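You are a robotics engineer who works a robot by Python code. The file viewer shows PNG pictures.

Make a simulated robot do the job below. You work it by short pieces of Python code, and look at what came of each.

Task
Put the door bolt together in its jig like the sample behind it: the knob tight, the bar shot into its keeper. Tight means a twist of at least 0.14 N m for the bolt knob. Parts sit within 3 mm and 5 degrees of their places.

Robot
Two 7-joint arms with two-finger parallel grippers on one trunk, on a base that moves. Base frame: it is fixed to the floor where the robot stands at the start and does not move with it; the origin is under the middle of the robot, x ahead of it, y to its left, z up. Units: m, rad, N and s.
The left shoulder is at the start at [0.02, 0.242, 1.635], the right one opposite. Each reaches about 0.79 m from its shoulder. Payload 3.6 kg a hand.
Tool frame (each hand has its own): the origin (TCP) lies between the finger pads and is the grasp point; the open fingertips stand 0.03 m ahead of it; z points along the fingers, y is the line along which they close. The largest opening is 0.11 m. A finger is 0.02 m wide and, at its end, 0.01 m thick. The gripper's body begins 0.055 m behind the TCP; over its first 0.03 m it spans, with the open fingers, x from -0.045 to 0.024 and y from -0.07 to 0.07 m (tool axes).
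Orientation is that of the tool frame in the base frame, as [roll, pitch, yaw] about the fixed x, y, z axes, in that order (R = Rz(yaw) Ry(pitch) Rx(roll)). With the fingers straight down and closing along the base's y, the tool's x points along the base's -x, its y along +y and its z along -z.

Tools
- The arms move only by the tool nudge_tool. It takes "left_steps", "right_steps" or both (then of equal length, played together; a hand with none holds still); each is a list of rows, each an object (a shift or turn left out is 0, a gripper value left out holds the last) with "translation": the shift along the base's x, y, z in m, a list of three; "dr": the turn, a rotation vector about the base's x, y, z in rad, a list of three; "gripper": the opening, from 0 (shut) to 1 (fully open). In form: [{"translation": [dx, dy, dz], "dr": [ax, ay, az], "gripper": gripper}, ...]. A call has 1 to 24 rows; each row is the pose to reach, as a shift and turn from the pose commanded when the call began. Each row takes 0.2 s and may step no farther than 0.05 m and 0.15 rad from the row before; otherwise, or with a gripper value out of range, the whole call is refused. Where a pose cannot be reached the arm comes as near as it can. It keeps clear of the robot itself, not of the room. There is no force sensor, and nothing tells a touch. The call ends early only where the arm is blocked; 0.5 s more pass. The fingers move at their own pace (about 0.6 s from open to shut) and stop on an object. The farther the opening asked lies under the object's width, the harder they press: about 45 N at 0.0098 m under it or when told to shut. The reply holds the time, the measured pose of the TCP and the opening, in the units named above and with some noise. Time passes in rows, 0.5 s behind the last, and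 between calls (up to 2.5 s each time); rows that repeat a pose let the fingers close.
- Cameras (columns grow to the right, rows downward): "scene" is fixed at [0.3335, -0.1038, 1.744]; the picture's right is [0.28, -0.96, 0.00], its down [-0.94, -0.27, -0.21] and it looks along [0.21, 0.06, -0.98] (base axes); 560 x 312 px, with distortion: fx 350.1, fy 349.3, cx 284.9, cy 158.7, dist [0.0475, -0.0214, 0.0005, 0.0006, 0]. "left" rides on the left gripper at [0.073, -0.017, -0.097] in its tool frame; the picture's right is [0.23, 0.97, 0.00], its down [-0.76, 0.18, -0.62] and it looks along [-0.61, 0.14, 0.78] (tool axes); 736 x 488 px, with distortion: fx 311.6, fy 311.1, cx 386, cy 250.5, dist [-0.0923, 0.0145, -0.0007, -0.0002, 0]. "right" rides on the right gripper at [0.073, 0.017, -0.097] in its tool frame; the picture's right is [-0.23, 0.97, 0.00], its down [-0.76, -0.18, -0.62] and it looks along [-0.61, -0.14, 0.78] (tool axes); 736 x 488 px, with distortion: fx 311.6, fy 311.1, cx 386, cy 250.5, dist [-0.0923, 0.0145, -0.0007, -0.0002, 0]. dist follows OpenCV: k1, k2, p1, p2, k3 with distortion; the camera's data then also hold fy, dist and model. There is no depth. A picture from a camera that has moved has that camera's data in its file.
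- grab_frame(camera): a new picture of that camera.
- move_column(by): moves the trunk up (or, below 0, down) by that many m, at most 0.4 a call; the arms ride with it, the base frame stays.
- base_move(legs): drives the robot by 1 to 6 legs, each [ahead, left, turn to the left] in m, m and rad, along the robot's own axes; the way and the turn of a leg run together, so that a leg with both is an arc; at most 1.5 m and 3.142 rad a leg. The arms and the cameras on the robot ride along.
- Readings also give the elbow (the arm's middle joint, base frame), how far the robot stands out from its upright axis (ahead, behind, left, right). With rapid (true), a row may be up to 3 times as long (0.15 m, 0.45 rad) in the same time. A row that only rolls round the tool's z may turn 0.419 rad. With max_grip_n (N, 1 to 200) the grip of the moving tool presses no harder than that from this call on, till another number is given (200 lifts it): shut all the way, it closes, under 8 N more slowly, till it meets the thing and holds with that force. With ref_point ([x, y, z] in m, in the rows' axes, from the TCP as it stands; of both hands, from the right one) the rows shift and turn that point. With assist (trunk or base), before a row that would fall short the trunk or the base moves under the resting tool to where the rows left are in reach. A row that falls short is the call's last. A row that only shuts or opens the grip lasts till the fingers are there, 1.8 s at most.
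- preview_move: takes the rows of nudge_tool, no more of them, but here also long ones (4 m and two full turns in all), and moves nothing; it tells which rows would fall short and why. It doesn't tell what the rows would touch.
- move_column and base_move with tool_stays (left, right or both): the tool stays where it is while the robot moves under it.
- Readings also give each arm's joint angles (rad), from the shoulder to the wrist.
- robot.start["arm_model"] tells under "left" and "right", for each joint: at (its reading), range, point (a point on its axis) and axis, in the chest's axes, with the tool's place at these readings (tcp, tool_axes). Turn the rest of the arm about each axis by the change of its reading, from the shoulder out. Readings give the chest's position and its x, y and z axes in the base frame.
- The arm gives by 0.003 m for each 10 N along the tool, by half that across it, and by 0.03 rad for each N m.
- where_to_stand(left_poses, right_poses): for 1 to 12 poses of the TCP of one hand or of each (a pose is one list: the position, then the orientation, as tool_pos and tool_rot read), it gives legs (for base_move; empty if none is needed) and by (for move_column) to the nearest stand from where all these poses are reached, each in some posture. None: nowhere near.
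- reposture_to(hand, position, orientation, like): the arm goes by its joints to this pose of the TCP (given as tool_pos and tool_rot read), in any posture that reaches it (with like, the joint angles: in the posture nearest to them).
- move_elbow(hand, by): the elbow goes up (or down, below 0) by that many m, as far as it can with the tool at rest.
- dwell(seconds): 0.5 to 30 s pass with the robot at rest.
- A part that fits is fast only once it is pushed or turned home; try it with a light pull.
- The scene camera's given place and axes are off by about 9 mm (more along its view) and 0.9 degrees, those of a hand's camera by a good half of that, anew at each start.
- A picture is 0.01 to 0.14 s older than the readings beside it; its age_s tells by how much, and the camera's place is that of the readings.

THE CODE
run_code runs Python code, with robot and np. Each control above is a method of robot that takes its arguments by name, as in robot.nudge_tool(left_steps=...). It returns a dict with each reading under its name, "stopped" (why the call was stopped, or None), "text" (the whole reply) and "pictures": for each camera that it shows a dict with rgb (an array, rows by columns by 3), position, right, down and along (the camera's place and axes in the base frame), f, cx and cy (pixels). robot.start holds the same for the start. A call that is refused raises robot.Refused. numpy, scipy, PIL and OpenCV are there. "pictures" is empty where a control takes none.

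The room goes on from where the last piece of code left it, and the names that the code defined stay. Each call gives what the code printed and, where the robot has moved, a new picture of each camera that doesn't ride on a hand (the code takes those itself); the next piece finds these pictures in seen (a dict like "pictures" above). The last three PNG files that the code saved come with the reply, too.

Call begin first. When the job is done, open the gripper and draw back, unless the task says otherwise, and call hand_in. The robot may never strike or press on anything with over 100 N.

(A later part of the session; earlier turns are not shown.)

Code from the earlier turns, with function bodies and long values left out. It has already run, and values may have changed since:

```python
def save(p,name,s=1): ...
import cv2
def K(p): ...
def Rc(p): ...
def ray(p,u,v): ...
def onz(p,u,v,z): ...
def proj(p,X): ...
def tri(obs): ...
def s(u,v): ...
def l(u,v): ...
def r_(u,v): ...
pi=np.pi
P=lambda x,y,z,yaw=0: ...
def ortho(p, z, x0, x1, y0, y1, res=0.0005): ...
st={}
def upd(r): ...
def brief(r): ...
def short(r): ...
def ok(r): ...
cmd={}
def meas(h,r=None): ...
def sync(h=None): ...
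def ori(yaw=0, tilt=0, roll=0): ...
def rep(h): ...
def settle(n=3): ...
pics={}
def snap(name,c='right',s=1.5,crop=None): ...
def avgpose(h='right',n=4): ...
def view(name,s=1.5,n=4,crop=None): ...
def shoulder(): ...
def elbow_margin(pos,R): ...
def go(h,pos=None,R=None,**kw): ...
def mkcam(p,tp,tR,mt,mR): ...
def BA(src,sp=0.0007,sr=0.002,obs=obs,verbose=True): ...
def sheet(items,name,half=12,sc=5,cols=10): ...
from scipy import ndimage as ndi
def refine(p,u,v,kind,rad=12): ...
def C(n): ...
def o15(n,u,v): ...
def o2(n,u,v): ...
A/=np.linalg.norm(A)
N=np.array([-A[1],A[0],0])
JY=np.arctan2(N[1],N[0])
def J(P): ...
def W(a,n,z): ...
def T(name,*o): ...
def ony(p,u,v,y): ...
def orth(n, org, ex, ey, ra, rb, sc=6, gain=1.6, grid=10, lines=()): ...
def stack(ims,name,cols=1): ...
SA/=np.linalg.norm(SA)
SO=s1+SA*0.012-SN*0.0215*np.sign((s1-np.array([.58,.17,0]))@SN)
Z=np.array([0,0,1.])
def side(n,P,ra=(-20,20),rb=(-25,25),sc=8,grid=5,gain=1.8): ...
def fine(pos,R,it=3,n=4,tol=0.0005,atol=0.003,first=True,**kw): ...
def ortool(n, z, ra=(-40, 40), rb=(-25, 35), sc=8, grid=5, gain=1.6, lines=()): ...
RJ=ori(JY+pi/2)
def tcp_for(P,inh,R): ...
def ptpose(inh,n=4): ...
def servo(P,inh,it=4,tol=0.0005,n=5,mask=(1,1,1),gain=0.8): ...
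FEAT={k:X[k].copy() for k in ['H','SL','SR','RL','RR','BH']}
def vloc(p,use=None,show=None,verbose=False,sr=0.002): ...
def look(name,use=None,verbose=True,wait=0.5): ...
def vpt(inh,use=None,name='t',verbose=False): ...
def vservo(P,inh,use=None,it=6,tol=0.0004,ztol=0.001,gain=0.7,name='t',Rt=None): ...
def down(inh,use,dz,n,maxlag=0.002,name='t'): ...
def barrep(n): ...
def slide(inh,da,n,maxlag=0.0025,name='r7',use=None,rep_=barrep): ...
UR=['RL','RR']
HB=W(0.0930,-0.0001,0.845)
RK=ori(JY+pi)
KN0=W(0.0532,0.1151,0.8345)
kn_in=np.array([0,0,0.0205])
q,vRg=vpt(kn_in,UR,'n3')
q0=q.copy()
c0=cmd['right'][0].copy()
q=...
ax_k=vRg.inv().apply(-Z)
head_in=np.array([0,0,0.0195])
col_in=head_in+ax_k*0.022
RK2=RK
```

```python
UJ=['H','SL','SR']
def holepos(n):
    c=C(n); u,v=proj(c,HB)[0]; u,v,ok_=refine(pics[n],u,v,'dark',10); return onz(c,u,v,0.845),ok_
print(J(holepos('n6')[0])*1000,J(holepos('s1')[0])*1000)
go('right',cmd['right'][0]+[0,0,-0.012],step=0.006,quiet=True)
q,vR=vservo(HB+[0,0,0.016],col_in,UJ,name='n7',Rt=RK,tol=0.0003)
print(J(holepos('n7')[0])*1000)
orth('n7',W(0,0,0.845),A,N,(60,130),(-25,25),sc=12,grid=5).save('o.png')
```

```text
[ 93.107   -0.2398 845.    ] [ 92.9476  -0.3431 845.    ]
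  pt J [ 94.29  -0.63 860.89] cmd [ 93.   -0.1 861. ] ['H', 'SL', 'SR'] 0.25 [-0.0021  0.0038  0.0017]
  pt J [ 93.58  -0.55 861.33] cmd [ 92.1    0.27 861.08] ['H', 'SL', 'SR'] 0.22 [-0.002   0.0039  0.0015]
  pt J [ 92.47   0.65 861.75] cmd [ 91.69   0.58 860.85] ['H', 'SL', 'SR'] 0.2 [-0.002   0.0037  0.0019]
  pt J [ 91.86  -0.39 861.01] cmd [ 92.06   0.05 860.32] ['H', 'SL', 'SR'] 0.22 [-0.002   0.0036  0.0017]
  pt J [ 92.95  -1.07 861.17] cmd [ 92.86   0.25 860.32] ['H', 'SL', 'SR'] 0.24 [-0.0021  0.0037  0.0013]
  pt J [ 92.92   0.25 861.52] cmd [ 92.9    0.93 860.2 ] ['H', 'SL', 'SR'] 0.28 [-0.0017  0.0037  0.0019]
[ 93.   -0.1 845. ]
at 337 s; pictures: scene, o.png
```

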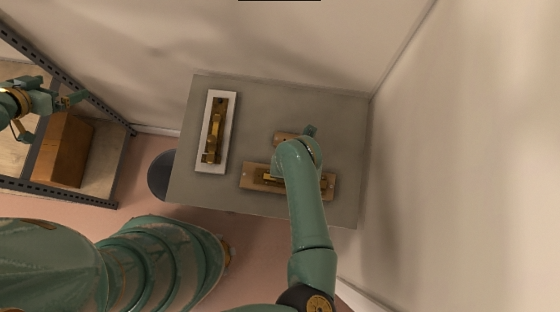

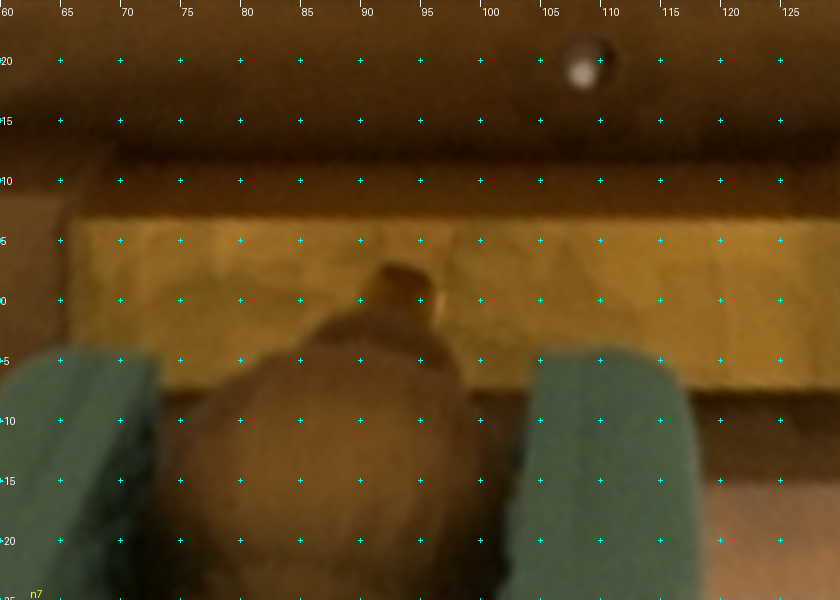

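```python
go('right',cmd['right'][0]-A*0.0004-N*0.0006,quiet=True)
q=down(col_in,UJ,0.002,8,maxlag=0.0025,name='n8')
stack([ortool(n,0.0205,ra=(-30,30),rb=(-25,30),sc=10) for n in ['n6','n8']],'o.png',2)
print(J(cmd['right'][0]+cmd['right'][1].apply(col_in))*1000)
```

```text
pt J [ 93.24  -0.83 859.5 ] lag 0.14 ['H', 'SL', 'SR'] [-0.0023  0.0036  0.0016] w 0.0241
  pt J [ 93.41  -0.65 856.81] lag -0.55 ['H', 'SL', 'SR'] [-0.0021  0.0039  0.0017] w 0.0241
  pt J [ 93.37  -0.33 855.  ] lag -0.36 ['H', 'SL', 'SR'] [-0.0017  0.0039  0.0017] w 0.0241
  pt J [ 93.53  -0.05 853.4 ] lag 0.04 ['H', 'SL', 'SR'] [-0.0017  0.0038  0.002 ] w 0.0241
  pt J [ 93.58   0.32 851.25] lag -0.11 ['H', 'SL', 'SR'] [-0.0017  0.0038  0.002 ] w 0.0241
  pt J [ 94.01   0.43 849.54] lag 0.18 ['H', 'SL', 'SR'] [0.     0.0042 0.0014] w 0.0241
  pt J [ 93.9    0.47 849.53] lag 2.17 ['H', 'SL', 'SR'] [-0.0019  0.0039  0.0017] w 0.0241
  pt J [ 93.92   0.44 849.48] lag 4.12 ['H', 'SL', 'SR'] [-0.0037  0.0017  0.0014] w 0.0241
[ 92.4974   0.3331 844.2012]
at 346 s; pictures: scene, o.png
```

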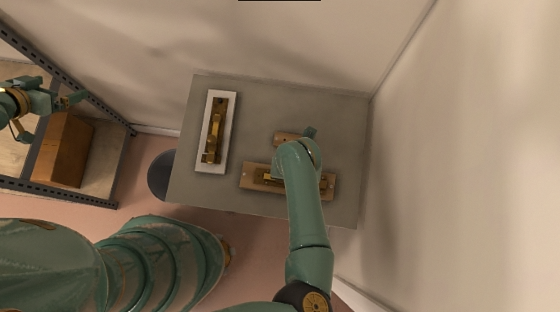

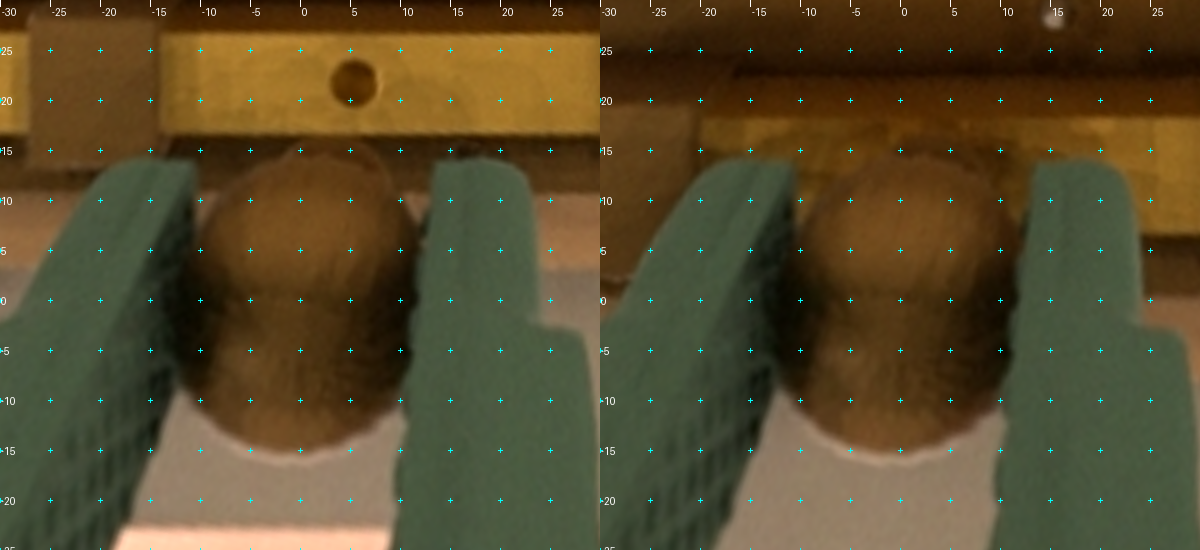

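```python
UA=['H','SL','SR','RL','RR']
yaw=[JY+pi]; log=[]
def report(name='t',use=UA):
    vp,vR=look(name,use,verbose=False); p=pics[name]; q=vp+vR.apply(col_in); c=cmd['right'][0]+cmd['right'][1].apply(col_in)
    ev=(vR*cmd['right'][1].inv()).as_rotvec(); er=(p['tR']*cmd['right'][1].inv()).as_rotvec()
    print('yaw %.2f'%yaw[0],'J',np.round(J(q)*1000,2),'cmdz %.1f'%(c[2]*1000),'rot v',np.round(ev*1000,1),'r z %.1f'%(er[2]*1000),p['used'],'%.2f'%p['rms'],'w',st['right_gripper_width'],'j7',st['right_joint angles'][6])
    log.append((yaw[0],q,c,ev,er)); return q,c,ev,er
def turn(d,dz=0,astep=0.15,**kw):
    go('right',cmd['right'][0]+[0,0,dz],rv=[0,0,d],astep=astep,quiet=True,**kw); yaw[0]+=d
go('right',cmd['right'][0]+[0,0,0.0025]+N*-0.0003,quiet=True)
report()
for i in range(6):
    turn(-0.45,-0.0001); q,c,ev,er=report()
    if abs(ev[2])>0.012: break
save(pics['t'],'t.png',1.5)
```

```text
yaw 3.29 J [ 93.94   0.53 849.53] cmdz 846.7 rot v [-3.4  1.7  1.8] r z 1.2 ['H', 'SL', 'SR'] 0.22 w 0.0241 j7 -2.522
yaw 2.84 J [ 94.13   0.4  849.17] cmdz 846.6 rot v [ 0.3 -2.9  7.3] r z 5.2 ['H', 'SL', 'SR', 'RL'] 0.21 w 0.0241 j7 -2.082
yaw 2.39 J [ 94.05   0.68 848.66] cmdz 846.5 rot v [-0.2 -1.7  0.9] r z -0.8 ['RL', 'RR'] 0.14 w 0.0241 j7 -1.623
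yaw 1.94 J [ 94.09   0.38 848.66] cmdz 846.4 rot v [-4.4  0.2  3.5] r z 3.2 ['RL', 'RR'] 0.03 w 0.0241 j7 -1.171
yaw 1.49 J [ 94.05   0.45 848.27] cmdz 846.3 rot v [-3.  -0.1  7.3] r z 7.2 ['RR'] 0.02 w 0.0241 j7 -0.728
yaw 1.04 J [ 94.09  -0.18 849.1 ] cmdz 846.2 rot v [ 0.1 -3.5  1.7] r z 1.2 ['H', 'SL', 'SR', 'RR'] 0.16 w 0.0241 j7 -0.276
yaw 0.59 J [ 93.45  -0.69 849.18] cmdz 846.1 rot v [-1.1 -1.8  2.9] r z 4.2 ['H', 'SL', 'SR'] 0.16 w 0.0241 j7 0.175
at 355 s; pictures: scene, t.png
```

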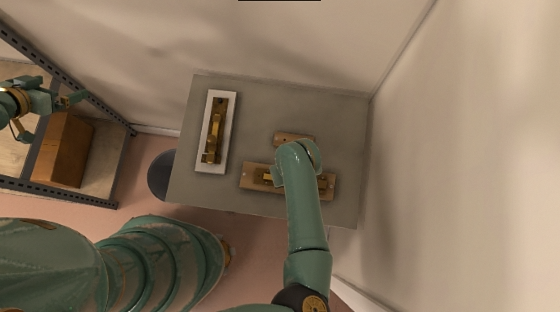

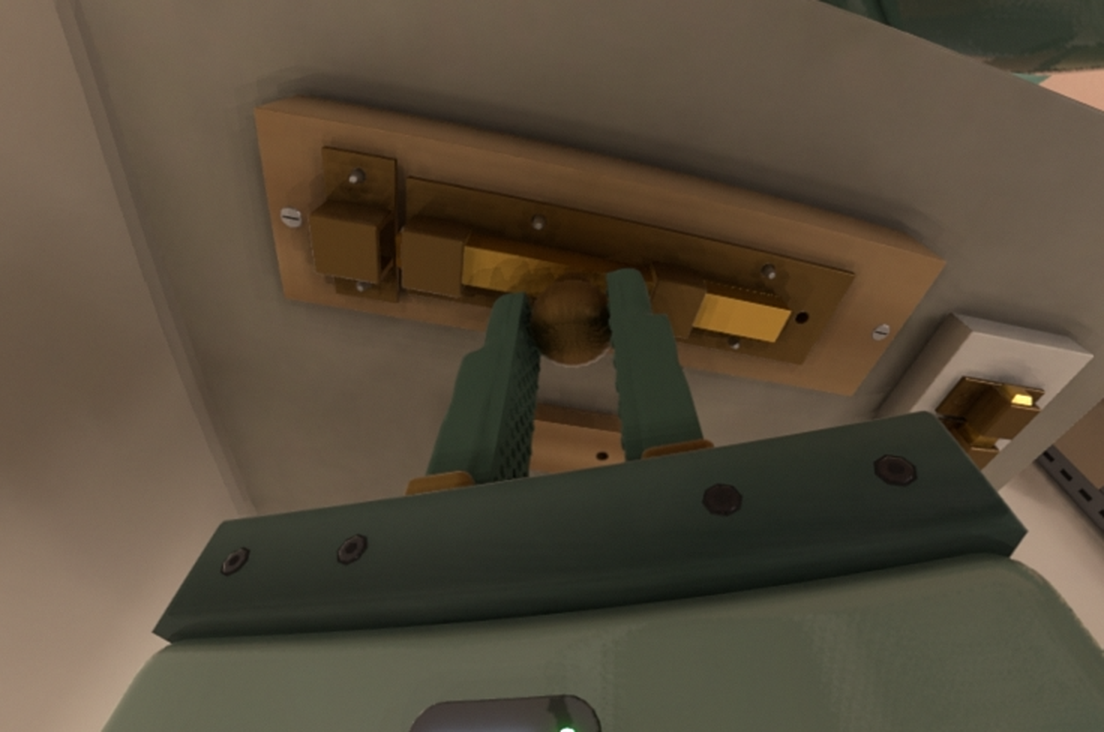

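```python
for i in range(6):
    turn(-0.43,-0.0001); q,c,ev,er=report()
    if abs(ev[2])>0.012: break
save(pics['t'],'t.png',1.5)
```

```text
yaw 0.16 J [ 93.09  -0.49 848.47] cmdz 846.0 rot v [-2.5 -2.1  3.9] r z 5.2 ['H', 'SL', 'SR', 'RL', 'RR'] 0.18 w 0.0241 j7 0.602
yaw -0.27 J [ 92.73  -0.02 846.96] cmdz 845.9 rot v [ 0.7 -3.3  0.3] r z 2.1 ['H', 'SL', 'SR', 'RL'] 0.58 w 0.0241 j7 1.037
yaw -0.70 J [ 93.58  -0.62 848.53] cmdz 845.8 rot v [-0.3 -3.9  3.7] r z 4.1 ['RL', 'RR'] 0.02 w 0.0241 j7 1.461
yaw -1.13 J [ 93.26  -0.58 848.53] cmdz 845.7 rot v [-3.5 -0.7  2.1] r z 2.1 ['RL', 'RR'] 0.05 w 0.0241 j7 1.892
yaw -1.56 J [ 93.6   -0.39 848.45] cmdz 845.6 rot v [-2.2 -0.5  4.7] r z 5.1 ['RR'] 0.03 w 0.0241 j7 2.318
yaw -1.99 J [ 92.92  -0.34 848.65] cmdz 845.5 rot v [-4.3 -2.  -0.7] r z 0.1 ['H', 'RR'] 0.03 w 0.0241 j7 2.751
at 364 s; pictures: scene, t.png
```

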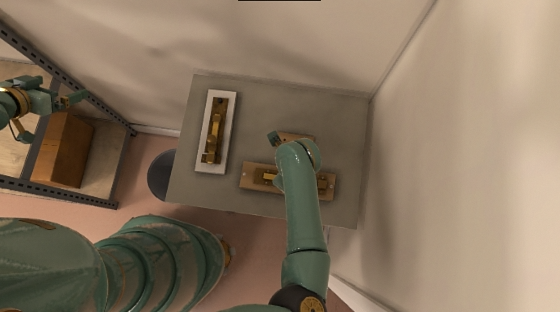

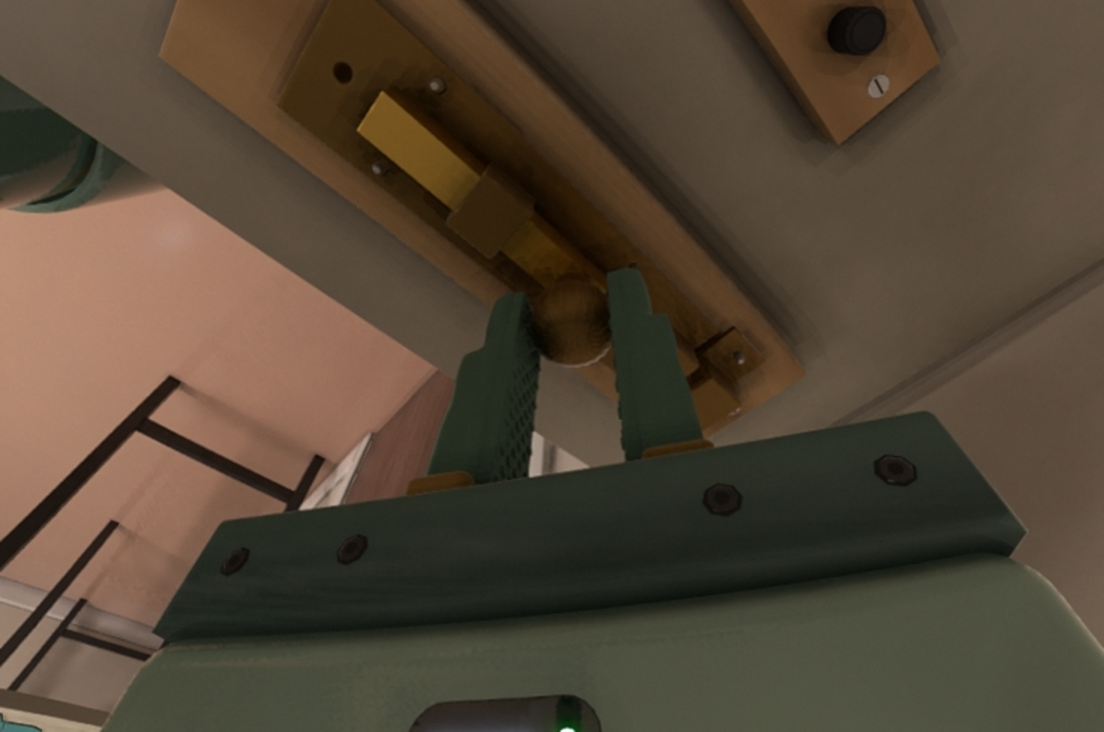

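```python
report('n9')
for i in range(3):
    go('right',cmd['right'][0]+[0,0,0.002],quiet=True); report('n10')
go('right',cmd['right'][0]+[0,0,-0.004],quiet=True); report('n11')
stack([ortool(n,0.0205,ra=(-20,20),rb=(-25,25),sc=9) for n in ['n6','n9','n10','n11']],'o.png',4)
```

```text
yaw -1.99 J [ 92.93  -0.36 848.63] cmdz 845.5 rot v [-4.3 -2.  -0.9] r z 0.1 ['H', 'RR'] 0.04 w 0.0241 j7 2.751
yaw -1.99 J [ 92.91  -0.5  848.64] cmdz 847.5 rot v [-4.3 -2.  -0.7] r z 0.1 ['H', 'RR'] 0.03 w 0.0241 j7 2.752
yaw -1.99 J [ 93.8   -0.5  849.04] cmdz 849.5 rot v [-4.4  0.4 -1.7] r z 0.1 ['H', 'RR'] 0.07 w 0.0241 j7 2.752
yaw -1.99 J [ 94.03  -0.02 849.95] cmdz 851.5 rot v [-3.4 -0.1 -0.9] r z 0.1 ['H', 'RR'] 0.04 w 0.0241 j7 2.754
yaw -1.99 J [ 94.21  -0.06 848.55] cmdz 847.5 rot v [-4.  -2.  -1.6] r z 0.1 ['H', 'RR'] 0.07 w 0.0241 j7 2.749
at 369 s; pictures: scene, o.png
```

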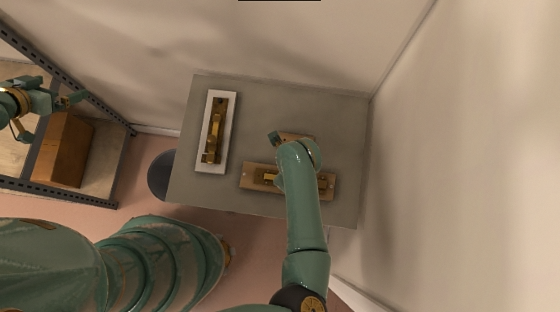

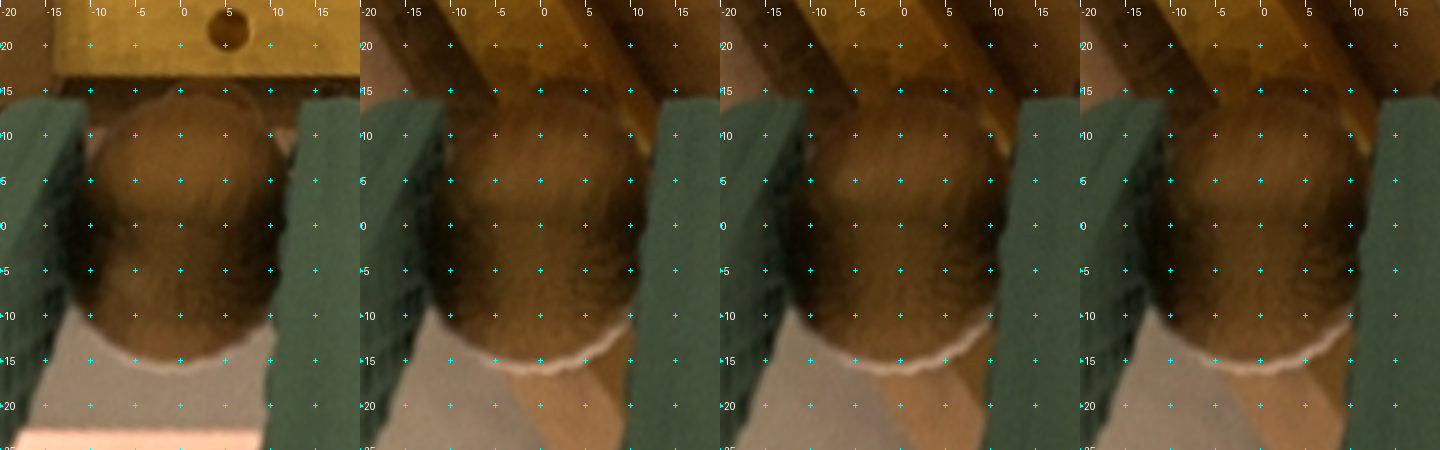

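```python
def rewind(name,zc):
    go('right',grip=0.34,hold=2,quiet=True)
    d=JY+pi-yaw[0]; turn(d,astep=0.3)
    c=cmd['right'][0]+cmd['right'][1].apply(col_in)
    go('right',cmd['right'][0]+[0,0,zc-c[2]],quiet=True)
    report(name,UJ)
rewind('m1',0.8478)
stack([ortool(n,0.0205,ra=(-25,25),rb=(-25,25),sc=10) for n in ['n2','m1']],'o.png',2)
```

```text
yaw 3.29 J [ 92.91  -0.44 847.78] cmdz 847.8 rot v [-1.9 -1.3  2.7] r z 3.2 ['H', 'SL', 'SR'] 0.26 w 0.0381 j7 -2.524
at 375 s; pictures: scene, o.png
```

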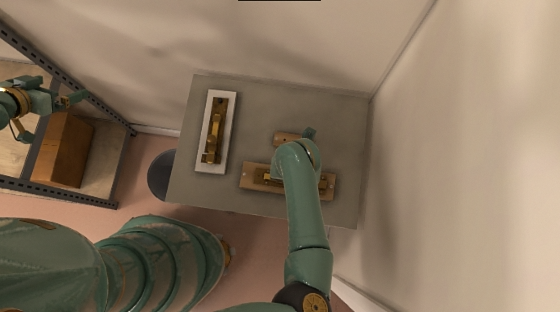

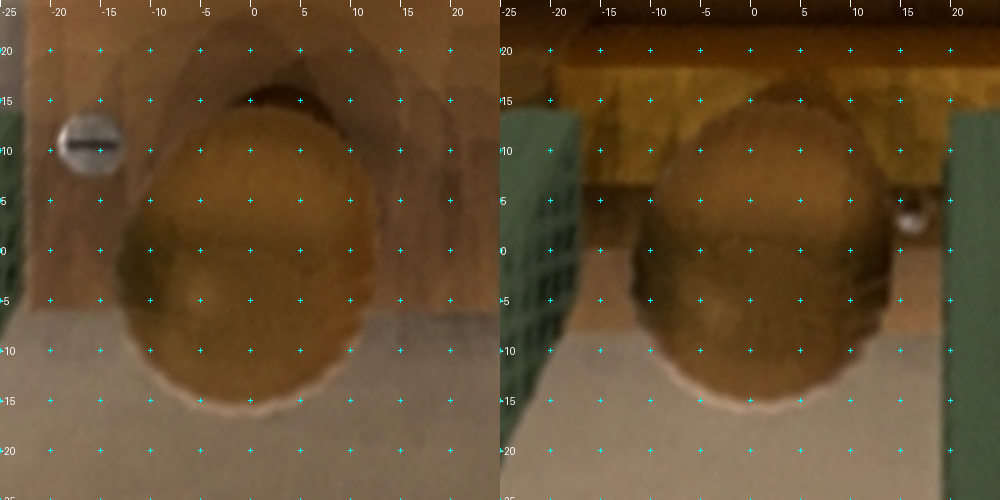

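```python
def stroke(F=20,step=0.44,n=12,dz=-0.00007,lim=0.011):
    go('right',grip=0.0,hold=5,max_grip_n=F,quiet=True); report()
    for i in range(n):
        turn(-step,dz); q,c,ev,er=report()
        if er[2]>lim or (ev[2]>lim and er[2]>0.008): print('LAG'); return False
    return True
go('right',cmd['right'][0]+A*0.0006,quiet=True)
if stroke():
    rewind('m2',0.847)
    stack([ortool(n,0.0205,ra=(-25,25),rb=(-25,25),sc=10) for n in ['m1','m2']],'o.png',2)
```

```text
yaw 3.29 J [ 94.73  -1.42 847.71] cmdz 847.8 rot v [-1.8  0.8  1.4] r z 1.2 ['H', 'SL', 'SR'] 0.27 w 0.0238 j7 -2.529
yaw 2.85 J [ 94.65  -0.83 847.5 ] cmdz 847.7 rot v [-2.2  3.3  4.5] r z 3.2 ['H', 'SL', 'SR', 'RL'] 0.23 w 0.0238 j7 -2.093
yaw 2.41 J [ 94.67  -0.72 847.78] cmdz 847.7 rot v [-0.8  4.9  1.3] r z 1.2 ['RL'] 0.02 w 0.0238 j7 -1.649
yaw 1.97 J [ 93.29  -0.51 847.23] cmdz 847.6 rot v [-0.   4.1  1.8] r z 1.2 ['RL', 'RR'] 0.11 w 0.0238 j7 -1.208
yaw 1.53 J [ 94.22  -0.01 846.93] cmdz 847.5 rot v [2.  1.3 4.2] r z 4.2 ['RL', 'RR'] 0.07 w 0.0238 j7 -0.773
yaw 1.09 J [ 94.27  -0.59 847.77] cmdz 847.4 rot v [-1.  -0.2 -0.7] r z -0.8 ['H', 'RR'] 0.02 w 0.0238 j7 -0.328
yaw 0.65 J [ 94.14   0.07 847.53] cmdz 847.4 rot v [-0.3 -2.2 -0.3] r z -0.8 ['H', 'SL', 'SR'] 0.28 w 0.0238 j7 0.11
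yaw 0.21 J [ 93.3    0.13 846.97] cmdz 847.3 rot v [ 1.2 -3.4 -0.4] r z -0.8 ['H', 'SL', 'SR', 'RL', 'RR'] 0.27 w 0.0238 j7 0.55
yaw -0.23 J [ 93.21   0.41 845.31] cmdz 847.2 rot v [ 4.5 -7.2  2. ] r z 2.1 ['H', 'SR', 'RL'] 0.76 w 0.0238 j7 0.983
yaw -0.67 J [ 94.14  -0.09 846.9 ] cmdz 847.2 rot v [ 5.2 -2.3  1.2] r z 1.1 ['RL', 'RR'] 0.03 w 0.0238 j7 1.422
yaw -1.11 J [ 94.34  -0.39 846.71] cmdz 847.1 rot v [-1.3 -1.  -1.8] r z -1.9 ['RL', 'RR'] 0.03 w 0.0238 j7 1.869
yaw -1.55 J [ 94.32  -0.65 846.97] cmdz 847.0 rot v [ 2.1  3.9 -2.7] r z -2.9 ['RR'] 0.03 w 0.0238 j7 2.306
yaw -1.99 J [ 94.3   -0.97 847.46] cmdz 847.0 rot v [1.4 2.3 0.7] r z -0.9 ['H', 'RR'] 0.06 w 0.0238 j7 2.742
yaw 3.29 J [ 93.28  -0.82 847.76] cmdz 847.0 rot v [-0.9  1.7  2.7] r z 1.2 ['H', 'SL', 'SR'] 0.27 w 0.0376 j7 -2.527
at 402 s; pictures: scene, o.png
```

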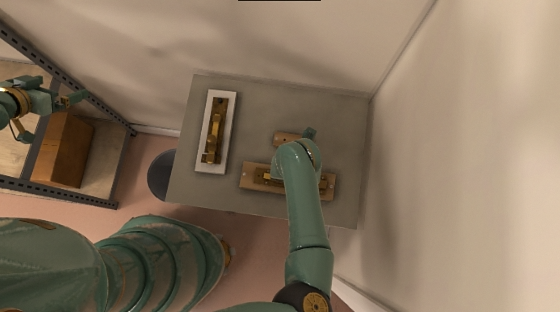

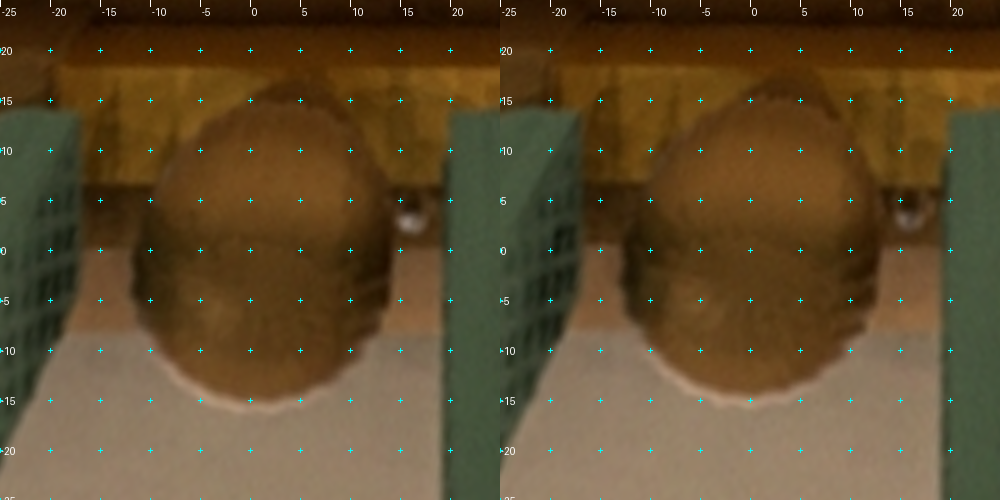

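```python
names=['m2']
for k,zc in [(3,0.8461),(4,0.8453)]:
    free=stroke(dz=-0.0001)
    if not free: break
    rewind('m%d'%k,zc); names.append('m%d'%k)
stack([ortool(n,0.0205,ra=(-22,22),rb=(-25,25),sc=10) for n in names+['t']],'o.png',3)
```

```text
yaw 3.29 J [ 93.79  -1.12 847.89] cmdz 847.0 rot v [-1.3  2.7  3.3] r z 2.2 ['H', 'SL', 'SR'] 0.21 w 0.0238 j7 -2.529
yaw 2.85 J [ 94.03  -0.73 847.53] cmdz 846.9 rot v [1.  7.2 2.3] r z 2.2 ['H', 'SL', 'SR', 'RL'] 0.32 w 0.0238 j7 -2.093
yaw 2.41 J [ 93.59  -0.02 847.23] cmdz 846.8 rot v [ 0.4  2.  -1.1] r z -1.8 ['RL', 'RR'] 0.08 w 0.0238 j7 -1.648
yaw 1.97 J [ 94.19   0.05 847.29] cmdz 846.7 rot v [-1.3  1.6 -2.9] r z -3.8 ['RL', 'RR'] 0.11 w 0.0238 j7 -1.208
yaw 1.53 J [ 93.34   0.07 847.19] cmdz 846.6 rot v [-0.6 -0.4 -1.5] r z -1.8 ['RL', 'RR'] 0.08 w 0.0238 j7 -0.768
yaw 1.09 J [ 93.89  -0.26 847.74] cmdz 846.5 rot v [ 2.6 -0.9  1.4] r z 0.2 ['H', 'RR'] 0.11 w 0.0238 j7 -0.333
yaw 0.65 J [ 94.34   0.28 847.51] cmdz 846.4 rot v [ 0.8 -3.7  5.9] r z 6.2 ['H', 'SL', 'SR'] 0.30 w 0.0238 j7 0.108
yaw 0.21 J [ 94.21   0.34 847.09] cmdz 846.3 rot v [-2.5 -4.5  2.9] r z 3.2 ['H', 'SL', 'SR', 'RL', 'RR'] 0.28 w 0.0238 j7 0.548
yaw -0.23 J [ 93.78   0.19 845.57] cmdz 846.2 rot v [ 0.8 -7.3 -1. ] r z -0.9 ['H', 'SL', 'SR', 'RL'] 0.63 w 0.0238 j7 0.993
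yaw -0.67 J [ 94.7   -0.2  846.97] cmdz 846.1 rot v [ 0.  -3.6  1.6] r z 2.1 ['RL', 'RR'] 0.04 w 0.0238 j7 1.424
yaw -1.11 J [ 94.99  -0.61 846.72] cmdz 846.0 rot v [ 1.1 -3.3  0.6] r z 0.1 ['RL', 'RR'] 0.08 w 0.0238 j7 1.866
yaw -1.55 J [ 94.35  -0.99 846.94] cmdz 845.9 rot v [ 3.   0.5 -0.9] r z -0.9 ['RR'] 0.01 w 0.0238 j7 2.3
yaw -1.99 J [ 93.95  -1.53 847.43] cmdz 845.8 rot v [-3.8 -4.   2.3] r z 1.1 ['H', 'RR'] 0.04 w 0.0238 j7 2.751
yaw 3.29 J [ 93.24   0.07 845.34] cmdz 846.1 rot v [-5.4  3.2  3.8] r z 3.3 ['H', 'SL', 'SR'] 0.23 w 0.0382 j7 -2.525
yaw 3.29 J [ 93.92   0.15 845.  ] cmdz 846.1 rot v [-5.6  5.1  4.1] r z 3.3 ['H', 'SL', 'SR'] 0.26 w 0.024 j7 -2.529
yaw 2.85 J [ 94.14  -0.64 845.15] cmdz 846.0 rot v [-5.3 -0.6 -0.3] r z 0.2 ['H', 'SL', 'RL'] 0.22 w 0.024 j7 -2.084
yaw 2.41 J [ 94.28   0.03 844.59] cmdz 845.9 rot v [-2.2  3.4 -0.7] r z -0.8 ['RL'] 0.02 w 0.024 j7 -1.651
yaw 1.97 J [ 94.11   0.36 845.01] cmdz 845.8 rot v [0.  4.2 1.9] r z 1.2 ['RL', 'RR'] 0.08 w 0.024 j7 -1.211
yaw 1.53 J [ 94.86   0.54 846.34] cmdz 845.7 rot v [1.2 5.4 3.2] r z 3.2 ['RR'] 0.01 w 0.024 j7 -0.777
yaw 1.09 J [ 94.99  -0.07 845.86] cmdz 845.6 rot v [1.4 0.3 0.5] r z 0.2 ['H', 'RR'] 0.05 w 0.024 j7 -0.34
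yaw 0.65 J [ 94.46  -0.6  845.46] cmdz 845.5 rot v [1.7 0.6 4.2] r z 4.2 ['H', 'SL', 'SR'] 0.29 w 0.024 j7 0.094
yaw 0.21 J [ 94.75  -0.71 845.  ] cmdz 845.4 rot v [ 6.6 -5.8  1.2] r z 0.3 ['H', 'SL', 'SR', 'RL', 'RR'] 0.19 w 0.024 j7 0.534
yaw -0.23 J [ 93.67   0.04 843.58] cmdz 845.3 rot v [6.8 0.1 3.8] r z 3.1 ['H', 'SL', 'SR', 'RL'] 0.61 w 0.024 j7 0.979
yaw -0.67 J [ 94.72  -0.71 844.54] cmdz 845.2 rot v [-1.2 -4.1  1.8] r z 2.1 ['RL', 'RR'] 0.03 w 0.024 j7 1.424
yaw -1.11 J [ 94.74  -0.64 844.47] cmdz 845.1 rot v [ 0.8 -2.4  1.4] r z 1.1 ['RL', 'RR'] 0.06 w 0.024 j7 1.859
yaw -1.55 J [ 94.83   0.01 844.75] cmdz 845.0 rot v [-0.  -0.5 -0. ] r z 0.1 ['RR'] 0.01 w 0.024 j7 2.3
yaw -1.99 J [ 94.59  -0.67 845.2 ] cmdz 844.9 rot v [0.7 1.4 4.3] r z 2.1 ['H', 'RR'] 0.08 w 0.024 j7 2.738
yaw 3.29 J [ 94.73   0.   845.3 ] cmdz 845.3 rot v [-5.6  6.2  5.5] r z 5.3 ['H', 'SL', 'SR'] 0.22 w 0.0378 j7 -2.531
at 455 s; pictures: scene, o.png
```

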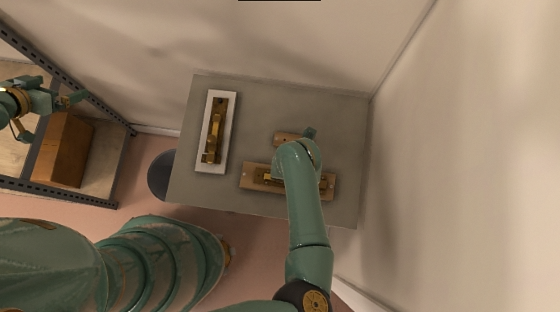

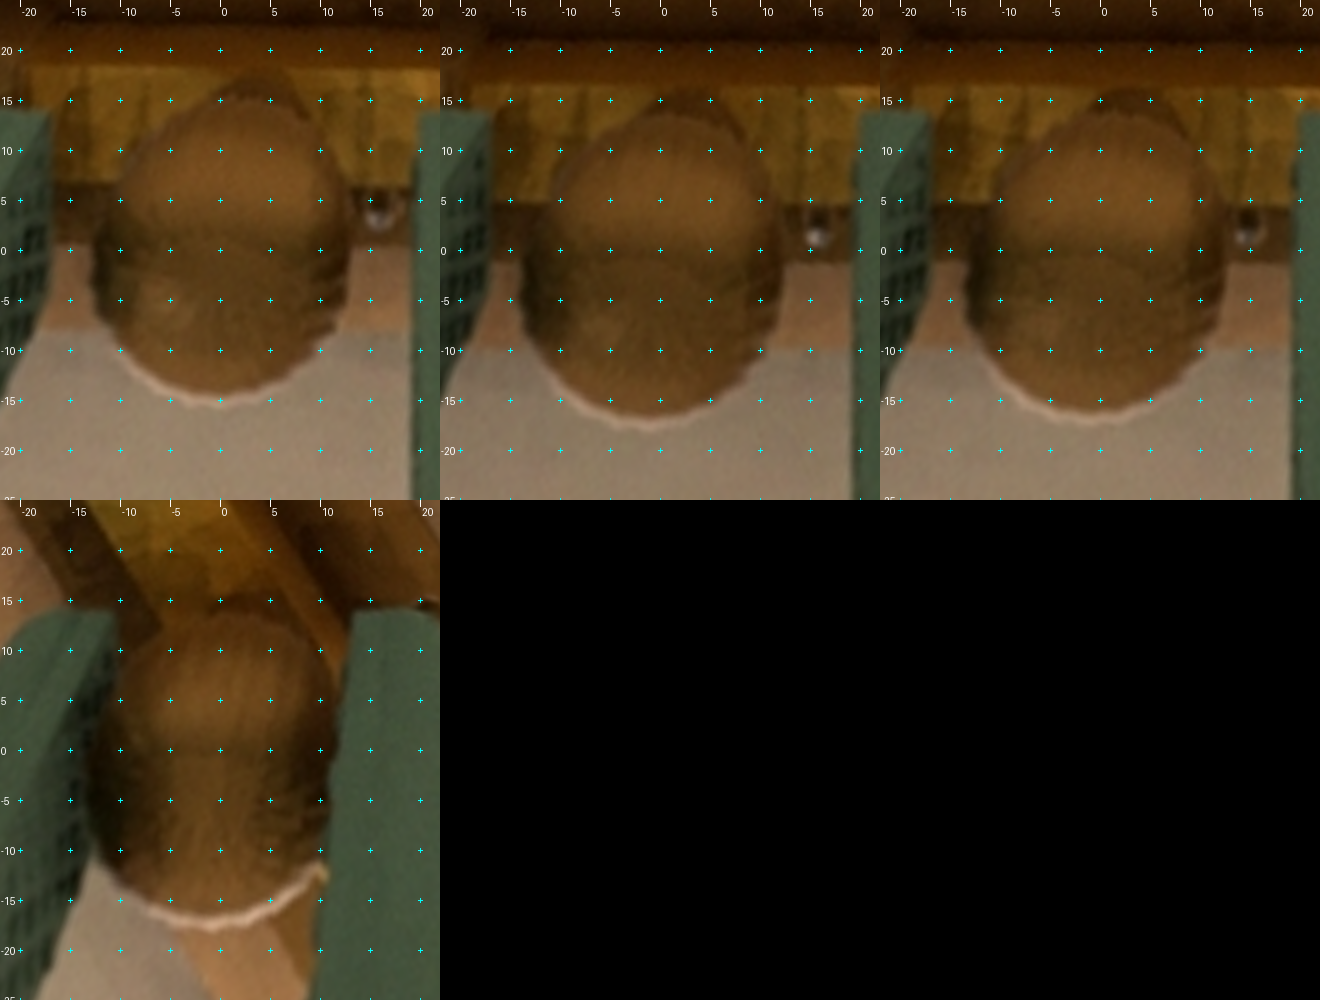

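```python
def prof(c,P0,d,w,rng,ch=None,res=0.00005):
    s_=np.arange(rng[0],rng[1],res); acc=0
    for o in w:
        uv=proj(c,P0+o+s_[:,None]*d).astype(np.float32)
        acc=acc+cv2.remap(np.asarray(c['rgb']).astype(np.float32),uv[None,:,0],uv[None,:,1],cv2.INTER_CUBIC)[0]
    return s_,acc/len(w)
def edge(s_,f):
    g=np.abs(ndi.gaussian_filter1d(f,4,order=1)); i=g.argmax(); m=g>g[i]*0.5; lab,_=ndi.label(m); m=lab==lab[i]; return (s_[m]*g[m]).sum()/g[m].sum()
def knobh(n,a0,n0=None,zb=0.845):
    c=C(n)
    if n0 is None:
        w=[A*x for x in (-0.018,-0.016,0.016,0.018)]
        s_,f=prof(c,W(a0,0,zb),N,w[2:],(0.004,0.010)); e1=edge(s_,f[:,1])
        s_,f=prof(c,W(a0,0,zb),N,w[2:],(-0.010,-0.004)); e2=edge(s_,f[:,1]); n0=(e1+e2)/2; bw=e1-e2
    else: bw=0
    best=[]
    for da in np.arange(-0.004,0.0021,0.0005):
        s_,f=prof(c,W(a0+da,n0,zb+0.028),N,[0],(-0.016,-0.008)); best.append(edge(s_,f[:,2]))
    e=np.sort(best)[:5].mean(); P=W(a0,n0+e,zb+0.028); d=c['position']-P; k=(d@N)/d[2]
    return n0*1000,bw*1000,e*1000,-e/k*1000,k
print('rack',np.round(knobh('n2',0.0532,0.1151,0.814),2))
for n in ['n8','m1','m2','m3','m4']: print(n,np.round(knobh(n,0.094),2))
```

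```text
rack [115.1    0.    -9.89  13.47   0.73]
n8 [ -0.79  16.   -12.26  16.67   0.74]
m1 [ -0.04  14.08 -12.51  17.16   0.73]
m2 [ -0.5   14.07 -11.8   16.2    0.73]
m3 [ -0.54  14.12 -11.16  14.88   0.75]
m4 [ -0.67  13.95 -10.53  14.03   0.75]
at 455 s; pictures: none, as the robot has not moved
```

```python
go('right',cmd['right'][0]+[0,0,0.0005]-N*0.0005,quiet=True)
free=stroke(step=0.24,n=22,dz=-0.00004,lim=0.0105)
```

```text
yaw 3.29 J [ 94.44  -0.98 845.48] cmdz 845.8 rot v [-4.7  0.3  5.8] r z 6.2 ['H', 'SL', 'SR'] 0.26 w 0.0237 j7 -2.529
yaw 3.05 J [ 94.34  -1.07 845.37] cmdz 845.8 rot v [-2.3 -0.5  0.4] r z 0.2 ['H', 'SL', 'SR', 'RL'] 0.21 w 0.0237 j7 -2.285
yaw 2.81 J [ 95.46  -1.11 845.19] cmdz 845.7 rot v [-2.6  0.7  3.1] r z 3.2 ['H', 'SL', 'SR', 'RL'] 0.22 w 0.0237 j7 -2.053
yaw 2.57 J [ 94.02  -0.44 844.16] cmdz 845.7 rot v [-2.6  0.2  4.1] r z 4.2 ['RL'] 0.02 w 0.0237 j7 -1.81
yaw 2.33 J [ 94.47  -0.15 844.89] cmdz 845.6 rot v [-2.4  4.7  6.6] r z 6.2 ['RL', 'RR'] 0.08 w 0.0237 j7 -1.576
yaw 2.09 J [ 94.11   0.   844.9 ] cmdz 845.6 rot v [-1.8  5.9  7.5] r z 7.2 ['RL', 'RR'] 0.08 w 0.0237 j7 -1.339
yaw 1.85 J [ 94.38  -0.31 844.96] cmdz 845.6 rot v [ 0.   4.9 -0.7] r z -0.8 ['RL', 'RR'] 0.07 w 0.0237 j7 -1.093
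yaw 1.61 J [ 94.1   -0.05 844.96] cmdz 845.5 rot v [1.1 3.7 3.4] r z 3.2 ['RL', 'RR'] 0.08 w 0.0237 j7 -0.855
yaw 1.37 J [ 93.82  -0.15 845.1 ] cmdz 845.5 rot v [ 4.  -0.3  0.2] r z 0.2 ['RR'] 0.01 w 0.0237 j7 -0.614
yaw 1.13 J [ 94.12  -0.43 845.47] cmdz 845.4 rot v [ 2.9 -5.5  2.4] r z 2.2 ['H', 'RR'] 0.02 w 0.0237 j7 -0.379
yaw 0.89 J [ 94.37  -0.01 845.18] cmdz 845.4 rot v [ 3.2 -2.8  2.1] r z 2.2 ['H', 'SL', 'RR'] 0.19 w 0.0237 j7 -0.141
yaw 0.65 J [ 94.67  -0.21 845.36] cmdz 845.4 rot v [ 1.1 -8.7  3.2] r z 2.2 ['H', 'SL', 'SR'] 0.19 w 0.0237 j7 0.103
yaw 0.41 J [ 95.    -0.54 845.36] cmdz 845.3 rot v [-0.3 -2.2  3.7] r z 4.2 ['H', 'SL', 'SR'] 0.23 w 0.0238 j7 0.344
yaw 0.17 J [ 94.82  -0.49 844.85] cmdz 845.3 rot v [ 2.6 -5.6  2.9] r z 3.2 ['H', 'SL', 'SR', 'RL', 'RR'] 0.25 w 0.0238 j7 0.579
yaw -0.07 J [ 93.85  -0.55 844.12] cmdz 845.2 rot v [4.3 0.1 1.4] r z -0.9 ['H', 'SL', 'SR', 'RL'] 0.54 w 0.024 j7 0.822
yaw -0.31 J [ 94.21  -1.34 845.65] cmdz 845.2 rot v [ 1.5 -6.9  4.6] r z 5.1 ['H', 'RL'] 0.08 w 0.024 j7 1.063
yaw -0.55 J [ 93.96  -1.37 845.44] cmdz 845.2 rot v [ 3.5 -3.9  8.2] r z 7.1 ['H', 'RL', 'RR'] 0.13 w 0.0237 j7 1.297
yaw -0.79 J [ 93.8   -0.62 845.35] cmdz 845.1 rot v [ 4.5 -1.7  5.1] r z 5.1 ['RL', 'RR'] 0.03 w 0.0236 j7 1.536
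yaw -1.03 J [ 93.78  -0.29 845.45] cmdz 845.1 rot v [-2.4 -0.6  7.9] r z 7.1 ['RL', 'RR'] 0.09 w 0.0237 j7 1.78
yaw -1.27 J [ 93.43  -0.37 845.73] cmdz 845.0 rot v [-1.1 -2.2  5.3] r z 6.1 ['RL', 'RR'] 0.08 w 0.0236 j7 2.021
yaw -1.51 J [ 94.35  -1.1  846.5 ] cmdz 845.0 rot v [ 3.1 -5.2  5.7] r z 6.0 ['RR'] 0.03 w 0.0237 j7 2.257
yaw -1.75 J [ 93.68  -0.3  846.31] cmdz 845.0 rot v [ 2.6 -8.1 11.1] r z 11.0 ['RR'] 0.01 w 0.0237 j7 2.491
LAG
at 484 s; pictures: scene
```

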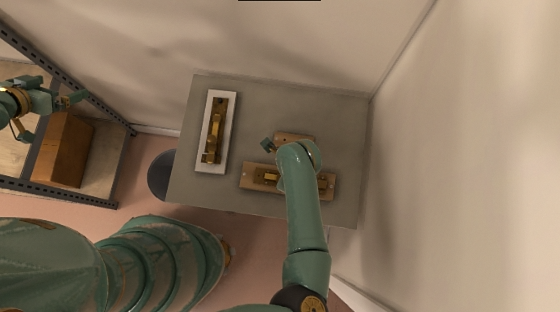

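```python
rewind('m5',0.8450)
print(np.round(knobh('m5',0.094),2))
base_lag=np.array([l[4][2] for l in log[20:-12]]); print('free lag mean, sd',base_lag.mean(),base_lag.std())
go('right',grip=0.0,hold=5,max_grip_n=36,quiet=True); report()
for i in range(10):
    turn(-0.08,0,astep=0.04); q,c,ev,er=report()
    if er[2]>0.018: break
```

```text
yaw 3.29 J [ 93.33  -1.23 844.5 ] cmdz 845.0 rot v [ 0.6  2.2 -2.1] r z -1.8 ['H', 'SL', 'SR'] 0.21 w 0.0378 j7 -2.527
[ -0.47  14.04 -10.    13.71   0.73]
free lag mean, sd 0.0014992318149231062 0.0024126490398982754
yaw 3.29 J [ 93.65  -0.98 845.25] cmdz 845.0 rot v [-2.2  4.7  5.2] r z 5.2 ['H', 'SL', 'SR'] 0.26 w 0.0236 j7 -2.534
yaw 3.21 J [ 93.68  -0.93 845.18] cmdz 845.0 rot v [ 0.3  3.9 11. ] r z 11.2 ['H', 'SL', 'SR'] 0.28 w 0.0237 j7 -2.461
yaw 3.13 J [ 93.53  -1.91 845.18] cmdz 845.0 rot v [1.3 3.9 6.1] r z 5.2 ['H', 'SL', 'SR'] 0.26 w 0.0237 j7 -2.377
yaw 3.05 J [ 93.56  -1.29 845.23] cmdz 845.0 rot v [ 2.7  3.2 12.5] r z 10.2 ['H', 'SL', 'SR', 'RL'] 0.21 w 0.0235 j7 -2.306
yaw 2.97 J [ 93.65  -0.9  845.27] cmdz 845.0 rot v [-0.3  4.5 12.9] r z 13.2 ['H', 'SL', 'SR', 'RL'] 0.22 w 0.0235 j7 -2.222
yaw 2.89 J [ 93.59  -0.79 845.16] cmdz 845.0 rot v [ 2.1  1.9 12.7] r z 11.2 ['H', 'SL', 'SR', 'RL'] 0.21 w 0.0236 j7 -2.147
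yaw 2.81 J [ 94.21  -0.88 845.39] cmdz 845.0 rot v [1.5 3.1 5.7] r z 4.2 ['H', 'SL', 'RL'] 0.20 w 0.0237 j7 -2.059
yaw 2.73 J [ 94.59  -0.65 845.48] cmdz 845.0 rot v [2.9 3.3 8.9] r z 9.2 ['H', 'SL', 'RL'] 0.19 w 0.0237 j7 -1.988
yaw 2.65 J [ 94.57  -1.1  845.32] cmdz 845.0 rot v [1.4 0.  9.7] r z 10.2 ['H', 'SL', 'RL'] 0.11 w 0.0235 j7 -1.908
yaw 2.57 J [ 94.45  -0.92 845.47] cmdz 845.0 rot v [ 3.3  2.5 11.9] r z 12.2 ['RL'] 0.02 w 0.0232 j7 -1.831
yaw 2.49 J [ 94.44  -1.01 845.33] cmdz 845.0 rot v [ 4.2  1.7 10.9] r z 11.2 ['RL'] 0.03 w 0.0235 j7 -1.751
at 504 s; pictures: scene
```

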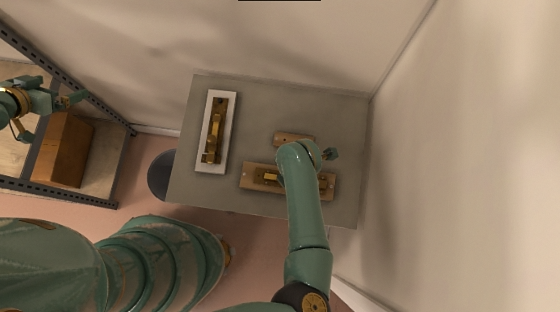

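```python
go('right',grip=0.36,hold=3,quiet=True)
go('right',cmd['right'][0]+[0,0,0.04],step=0.012,quiet=True)
PN0=W(0.1033,0.1151,0.814)
go('right',[0.57,-0.085,0.925],RJ,quiet=True)
print(elbow_margin(PN0+[0,0,0.032],RJ))
go('right',PN0+[0,0,0.085],RJ,grip=0.3)
look('p1',UR); save(pics['p1'],'p1.png',1.5)
stack([side('p1',PN0),side('n1',PN0),side('k9',PN0),side('d1',PN0),side('b8',SO+SA*-0.0015+[0,0,0.819]),side('b6',SO+SA*-0.0015+[0,0,0.819])],'o.png',3)
```

```text
(9, np.float64(0.6042363379474216))
right t 509.4 pos [ 0.6059 -0.084   0.899 ] err mm [-0.5 -0.1  0. ] rot err [0.006 0.002 0.002] w 0.0328 elbow [0.3381, -0.0777, 1.1952] j7 [-1.477, -1.227]
   vloc ['RL', 'RR'] corr a,n,z [0.77 0.45 0.65] [ 0.0002 -0.0001 -0.0004] rms 0.08
at 510 s; pictures: scene, p1.png, o.png
```

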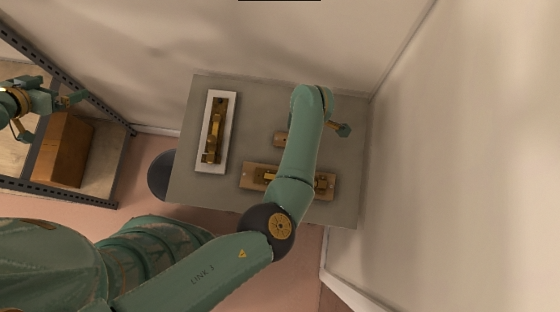

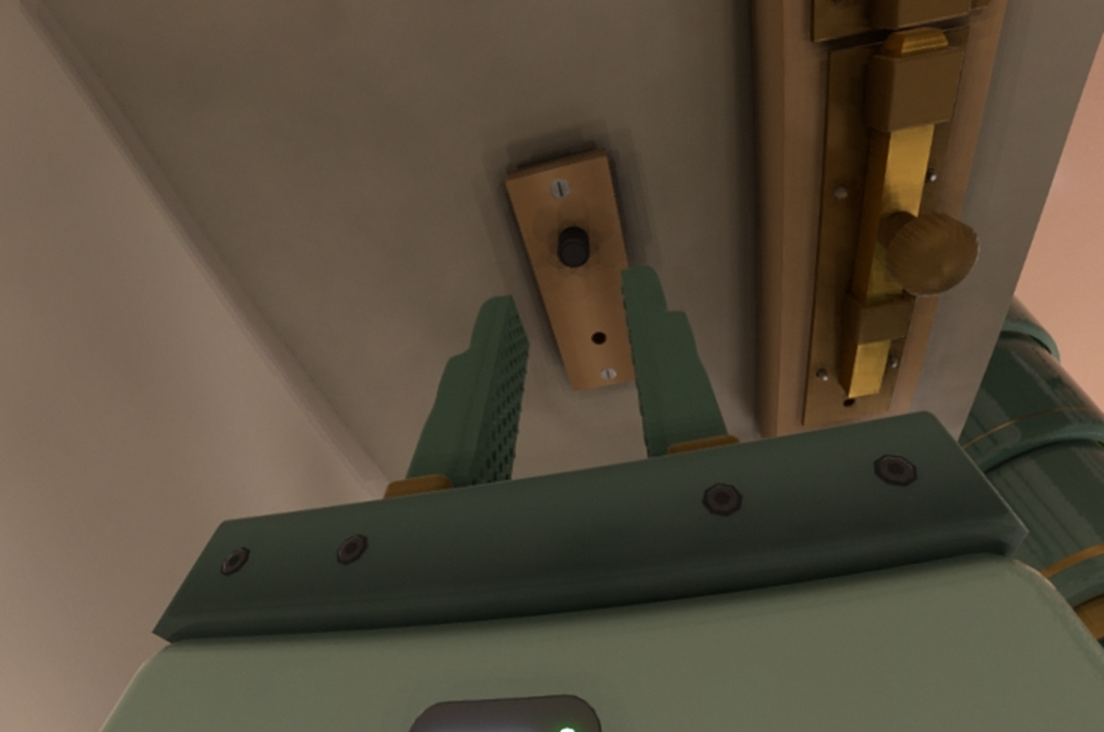

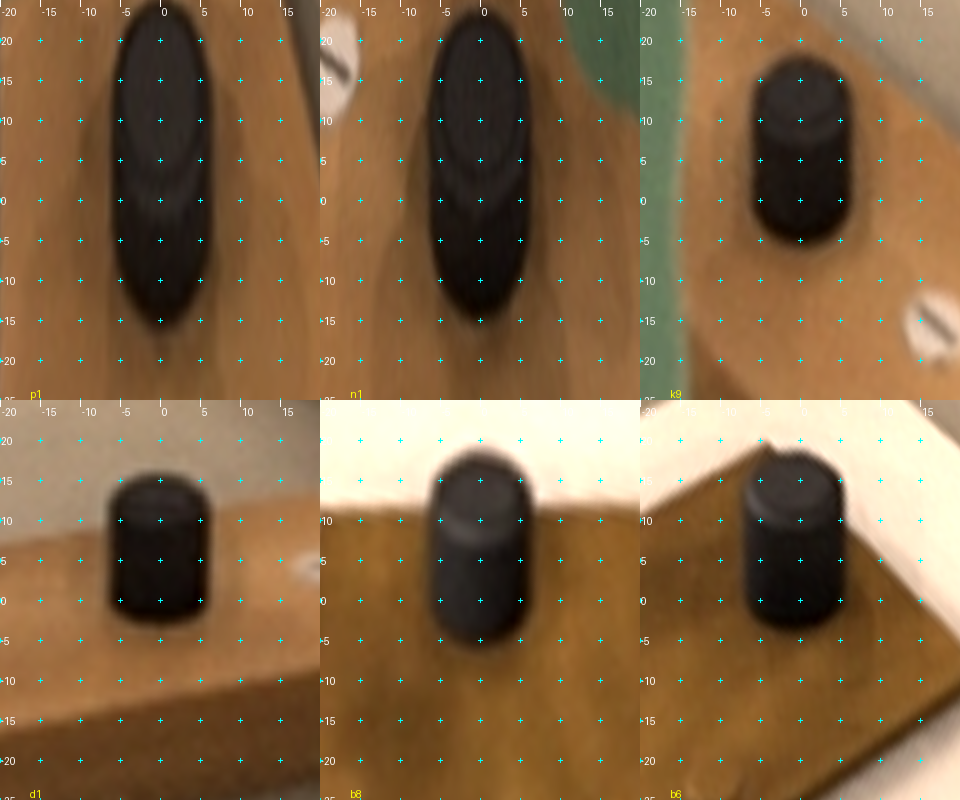

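```python
go('right',cmd['right'][0]+[0,0,0.01],quiet=True)
r=upd(robot.move_column(by=-0.035)); short(r); settle(1)
FEAT['DK']=W(0.0532,0.1151,0.814)
pin_in=np.array([0,0,0.032])
go('right',PN0+[0,0,0.05],RJ,step=0.012,quiet=True)
q,vR=vservo(PN0+[0,0,0.018],pin_in,['RL','RR','DK'],name='p2',Rt=RJ,it=2)
go('right',cmd['right'][0]+[0,0,-0.018],step=0.008,quiet=True)
q,vR=vservo(PN0,pin_in,['RL','RR','DK'],name='p2',Rt=RJ,tol=0.0004)
stack([ortool('p2',z,ra=(-20,20),rb=(-20,30),sc=12,gain=2.2) for z in (0.032,0.019)],'o.png',2)
```

```text
t 511.5 L [0.5249, 0.5306, 0.9036] Lel [0.1174, 0.5617, 1.0106] R [0.606, -0.0861, 0.8756] [3.14, 0.003, -1.425] w 0.0328 Rel [0.3246, -0.0752, 1.1432] out [0.572, 0.316, 0.303, 0.518] chest [0.1119, 0.3295, 1.3245]  
  pt J [102.8  115.2  831.46] cmd [103.3 115.1 832. ] ['RL', 'RR', 'DK'] 0.08 [-0.0052 -0.0002  0.0003]
  pt J [102.88 115.1  831.37] cmd [103.65 115.03 832.38] ['RL', 'RR', 'DK'] 0.05 [-0.0052 -0.0002  0.0004]
  pt J [102.07 114.54 813.52] cmd [103.65 115.03 814.38] ['RL', 'RR', 'DK'] 0.06 [-0.0052 -0.0002  0.0001]
  pt J [103.19 115.26 813.39] cmd [104.51 115.43 814.71] ['RL', 'RR', 'DK'] 0.09 [-0.0051 -0.0001  0.0004]
at 517 s; pictures: scene, o.png
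```

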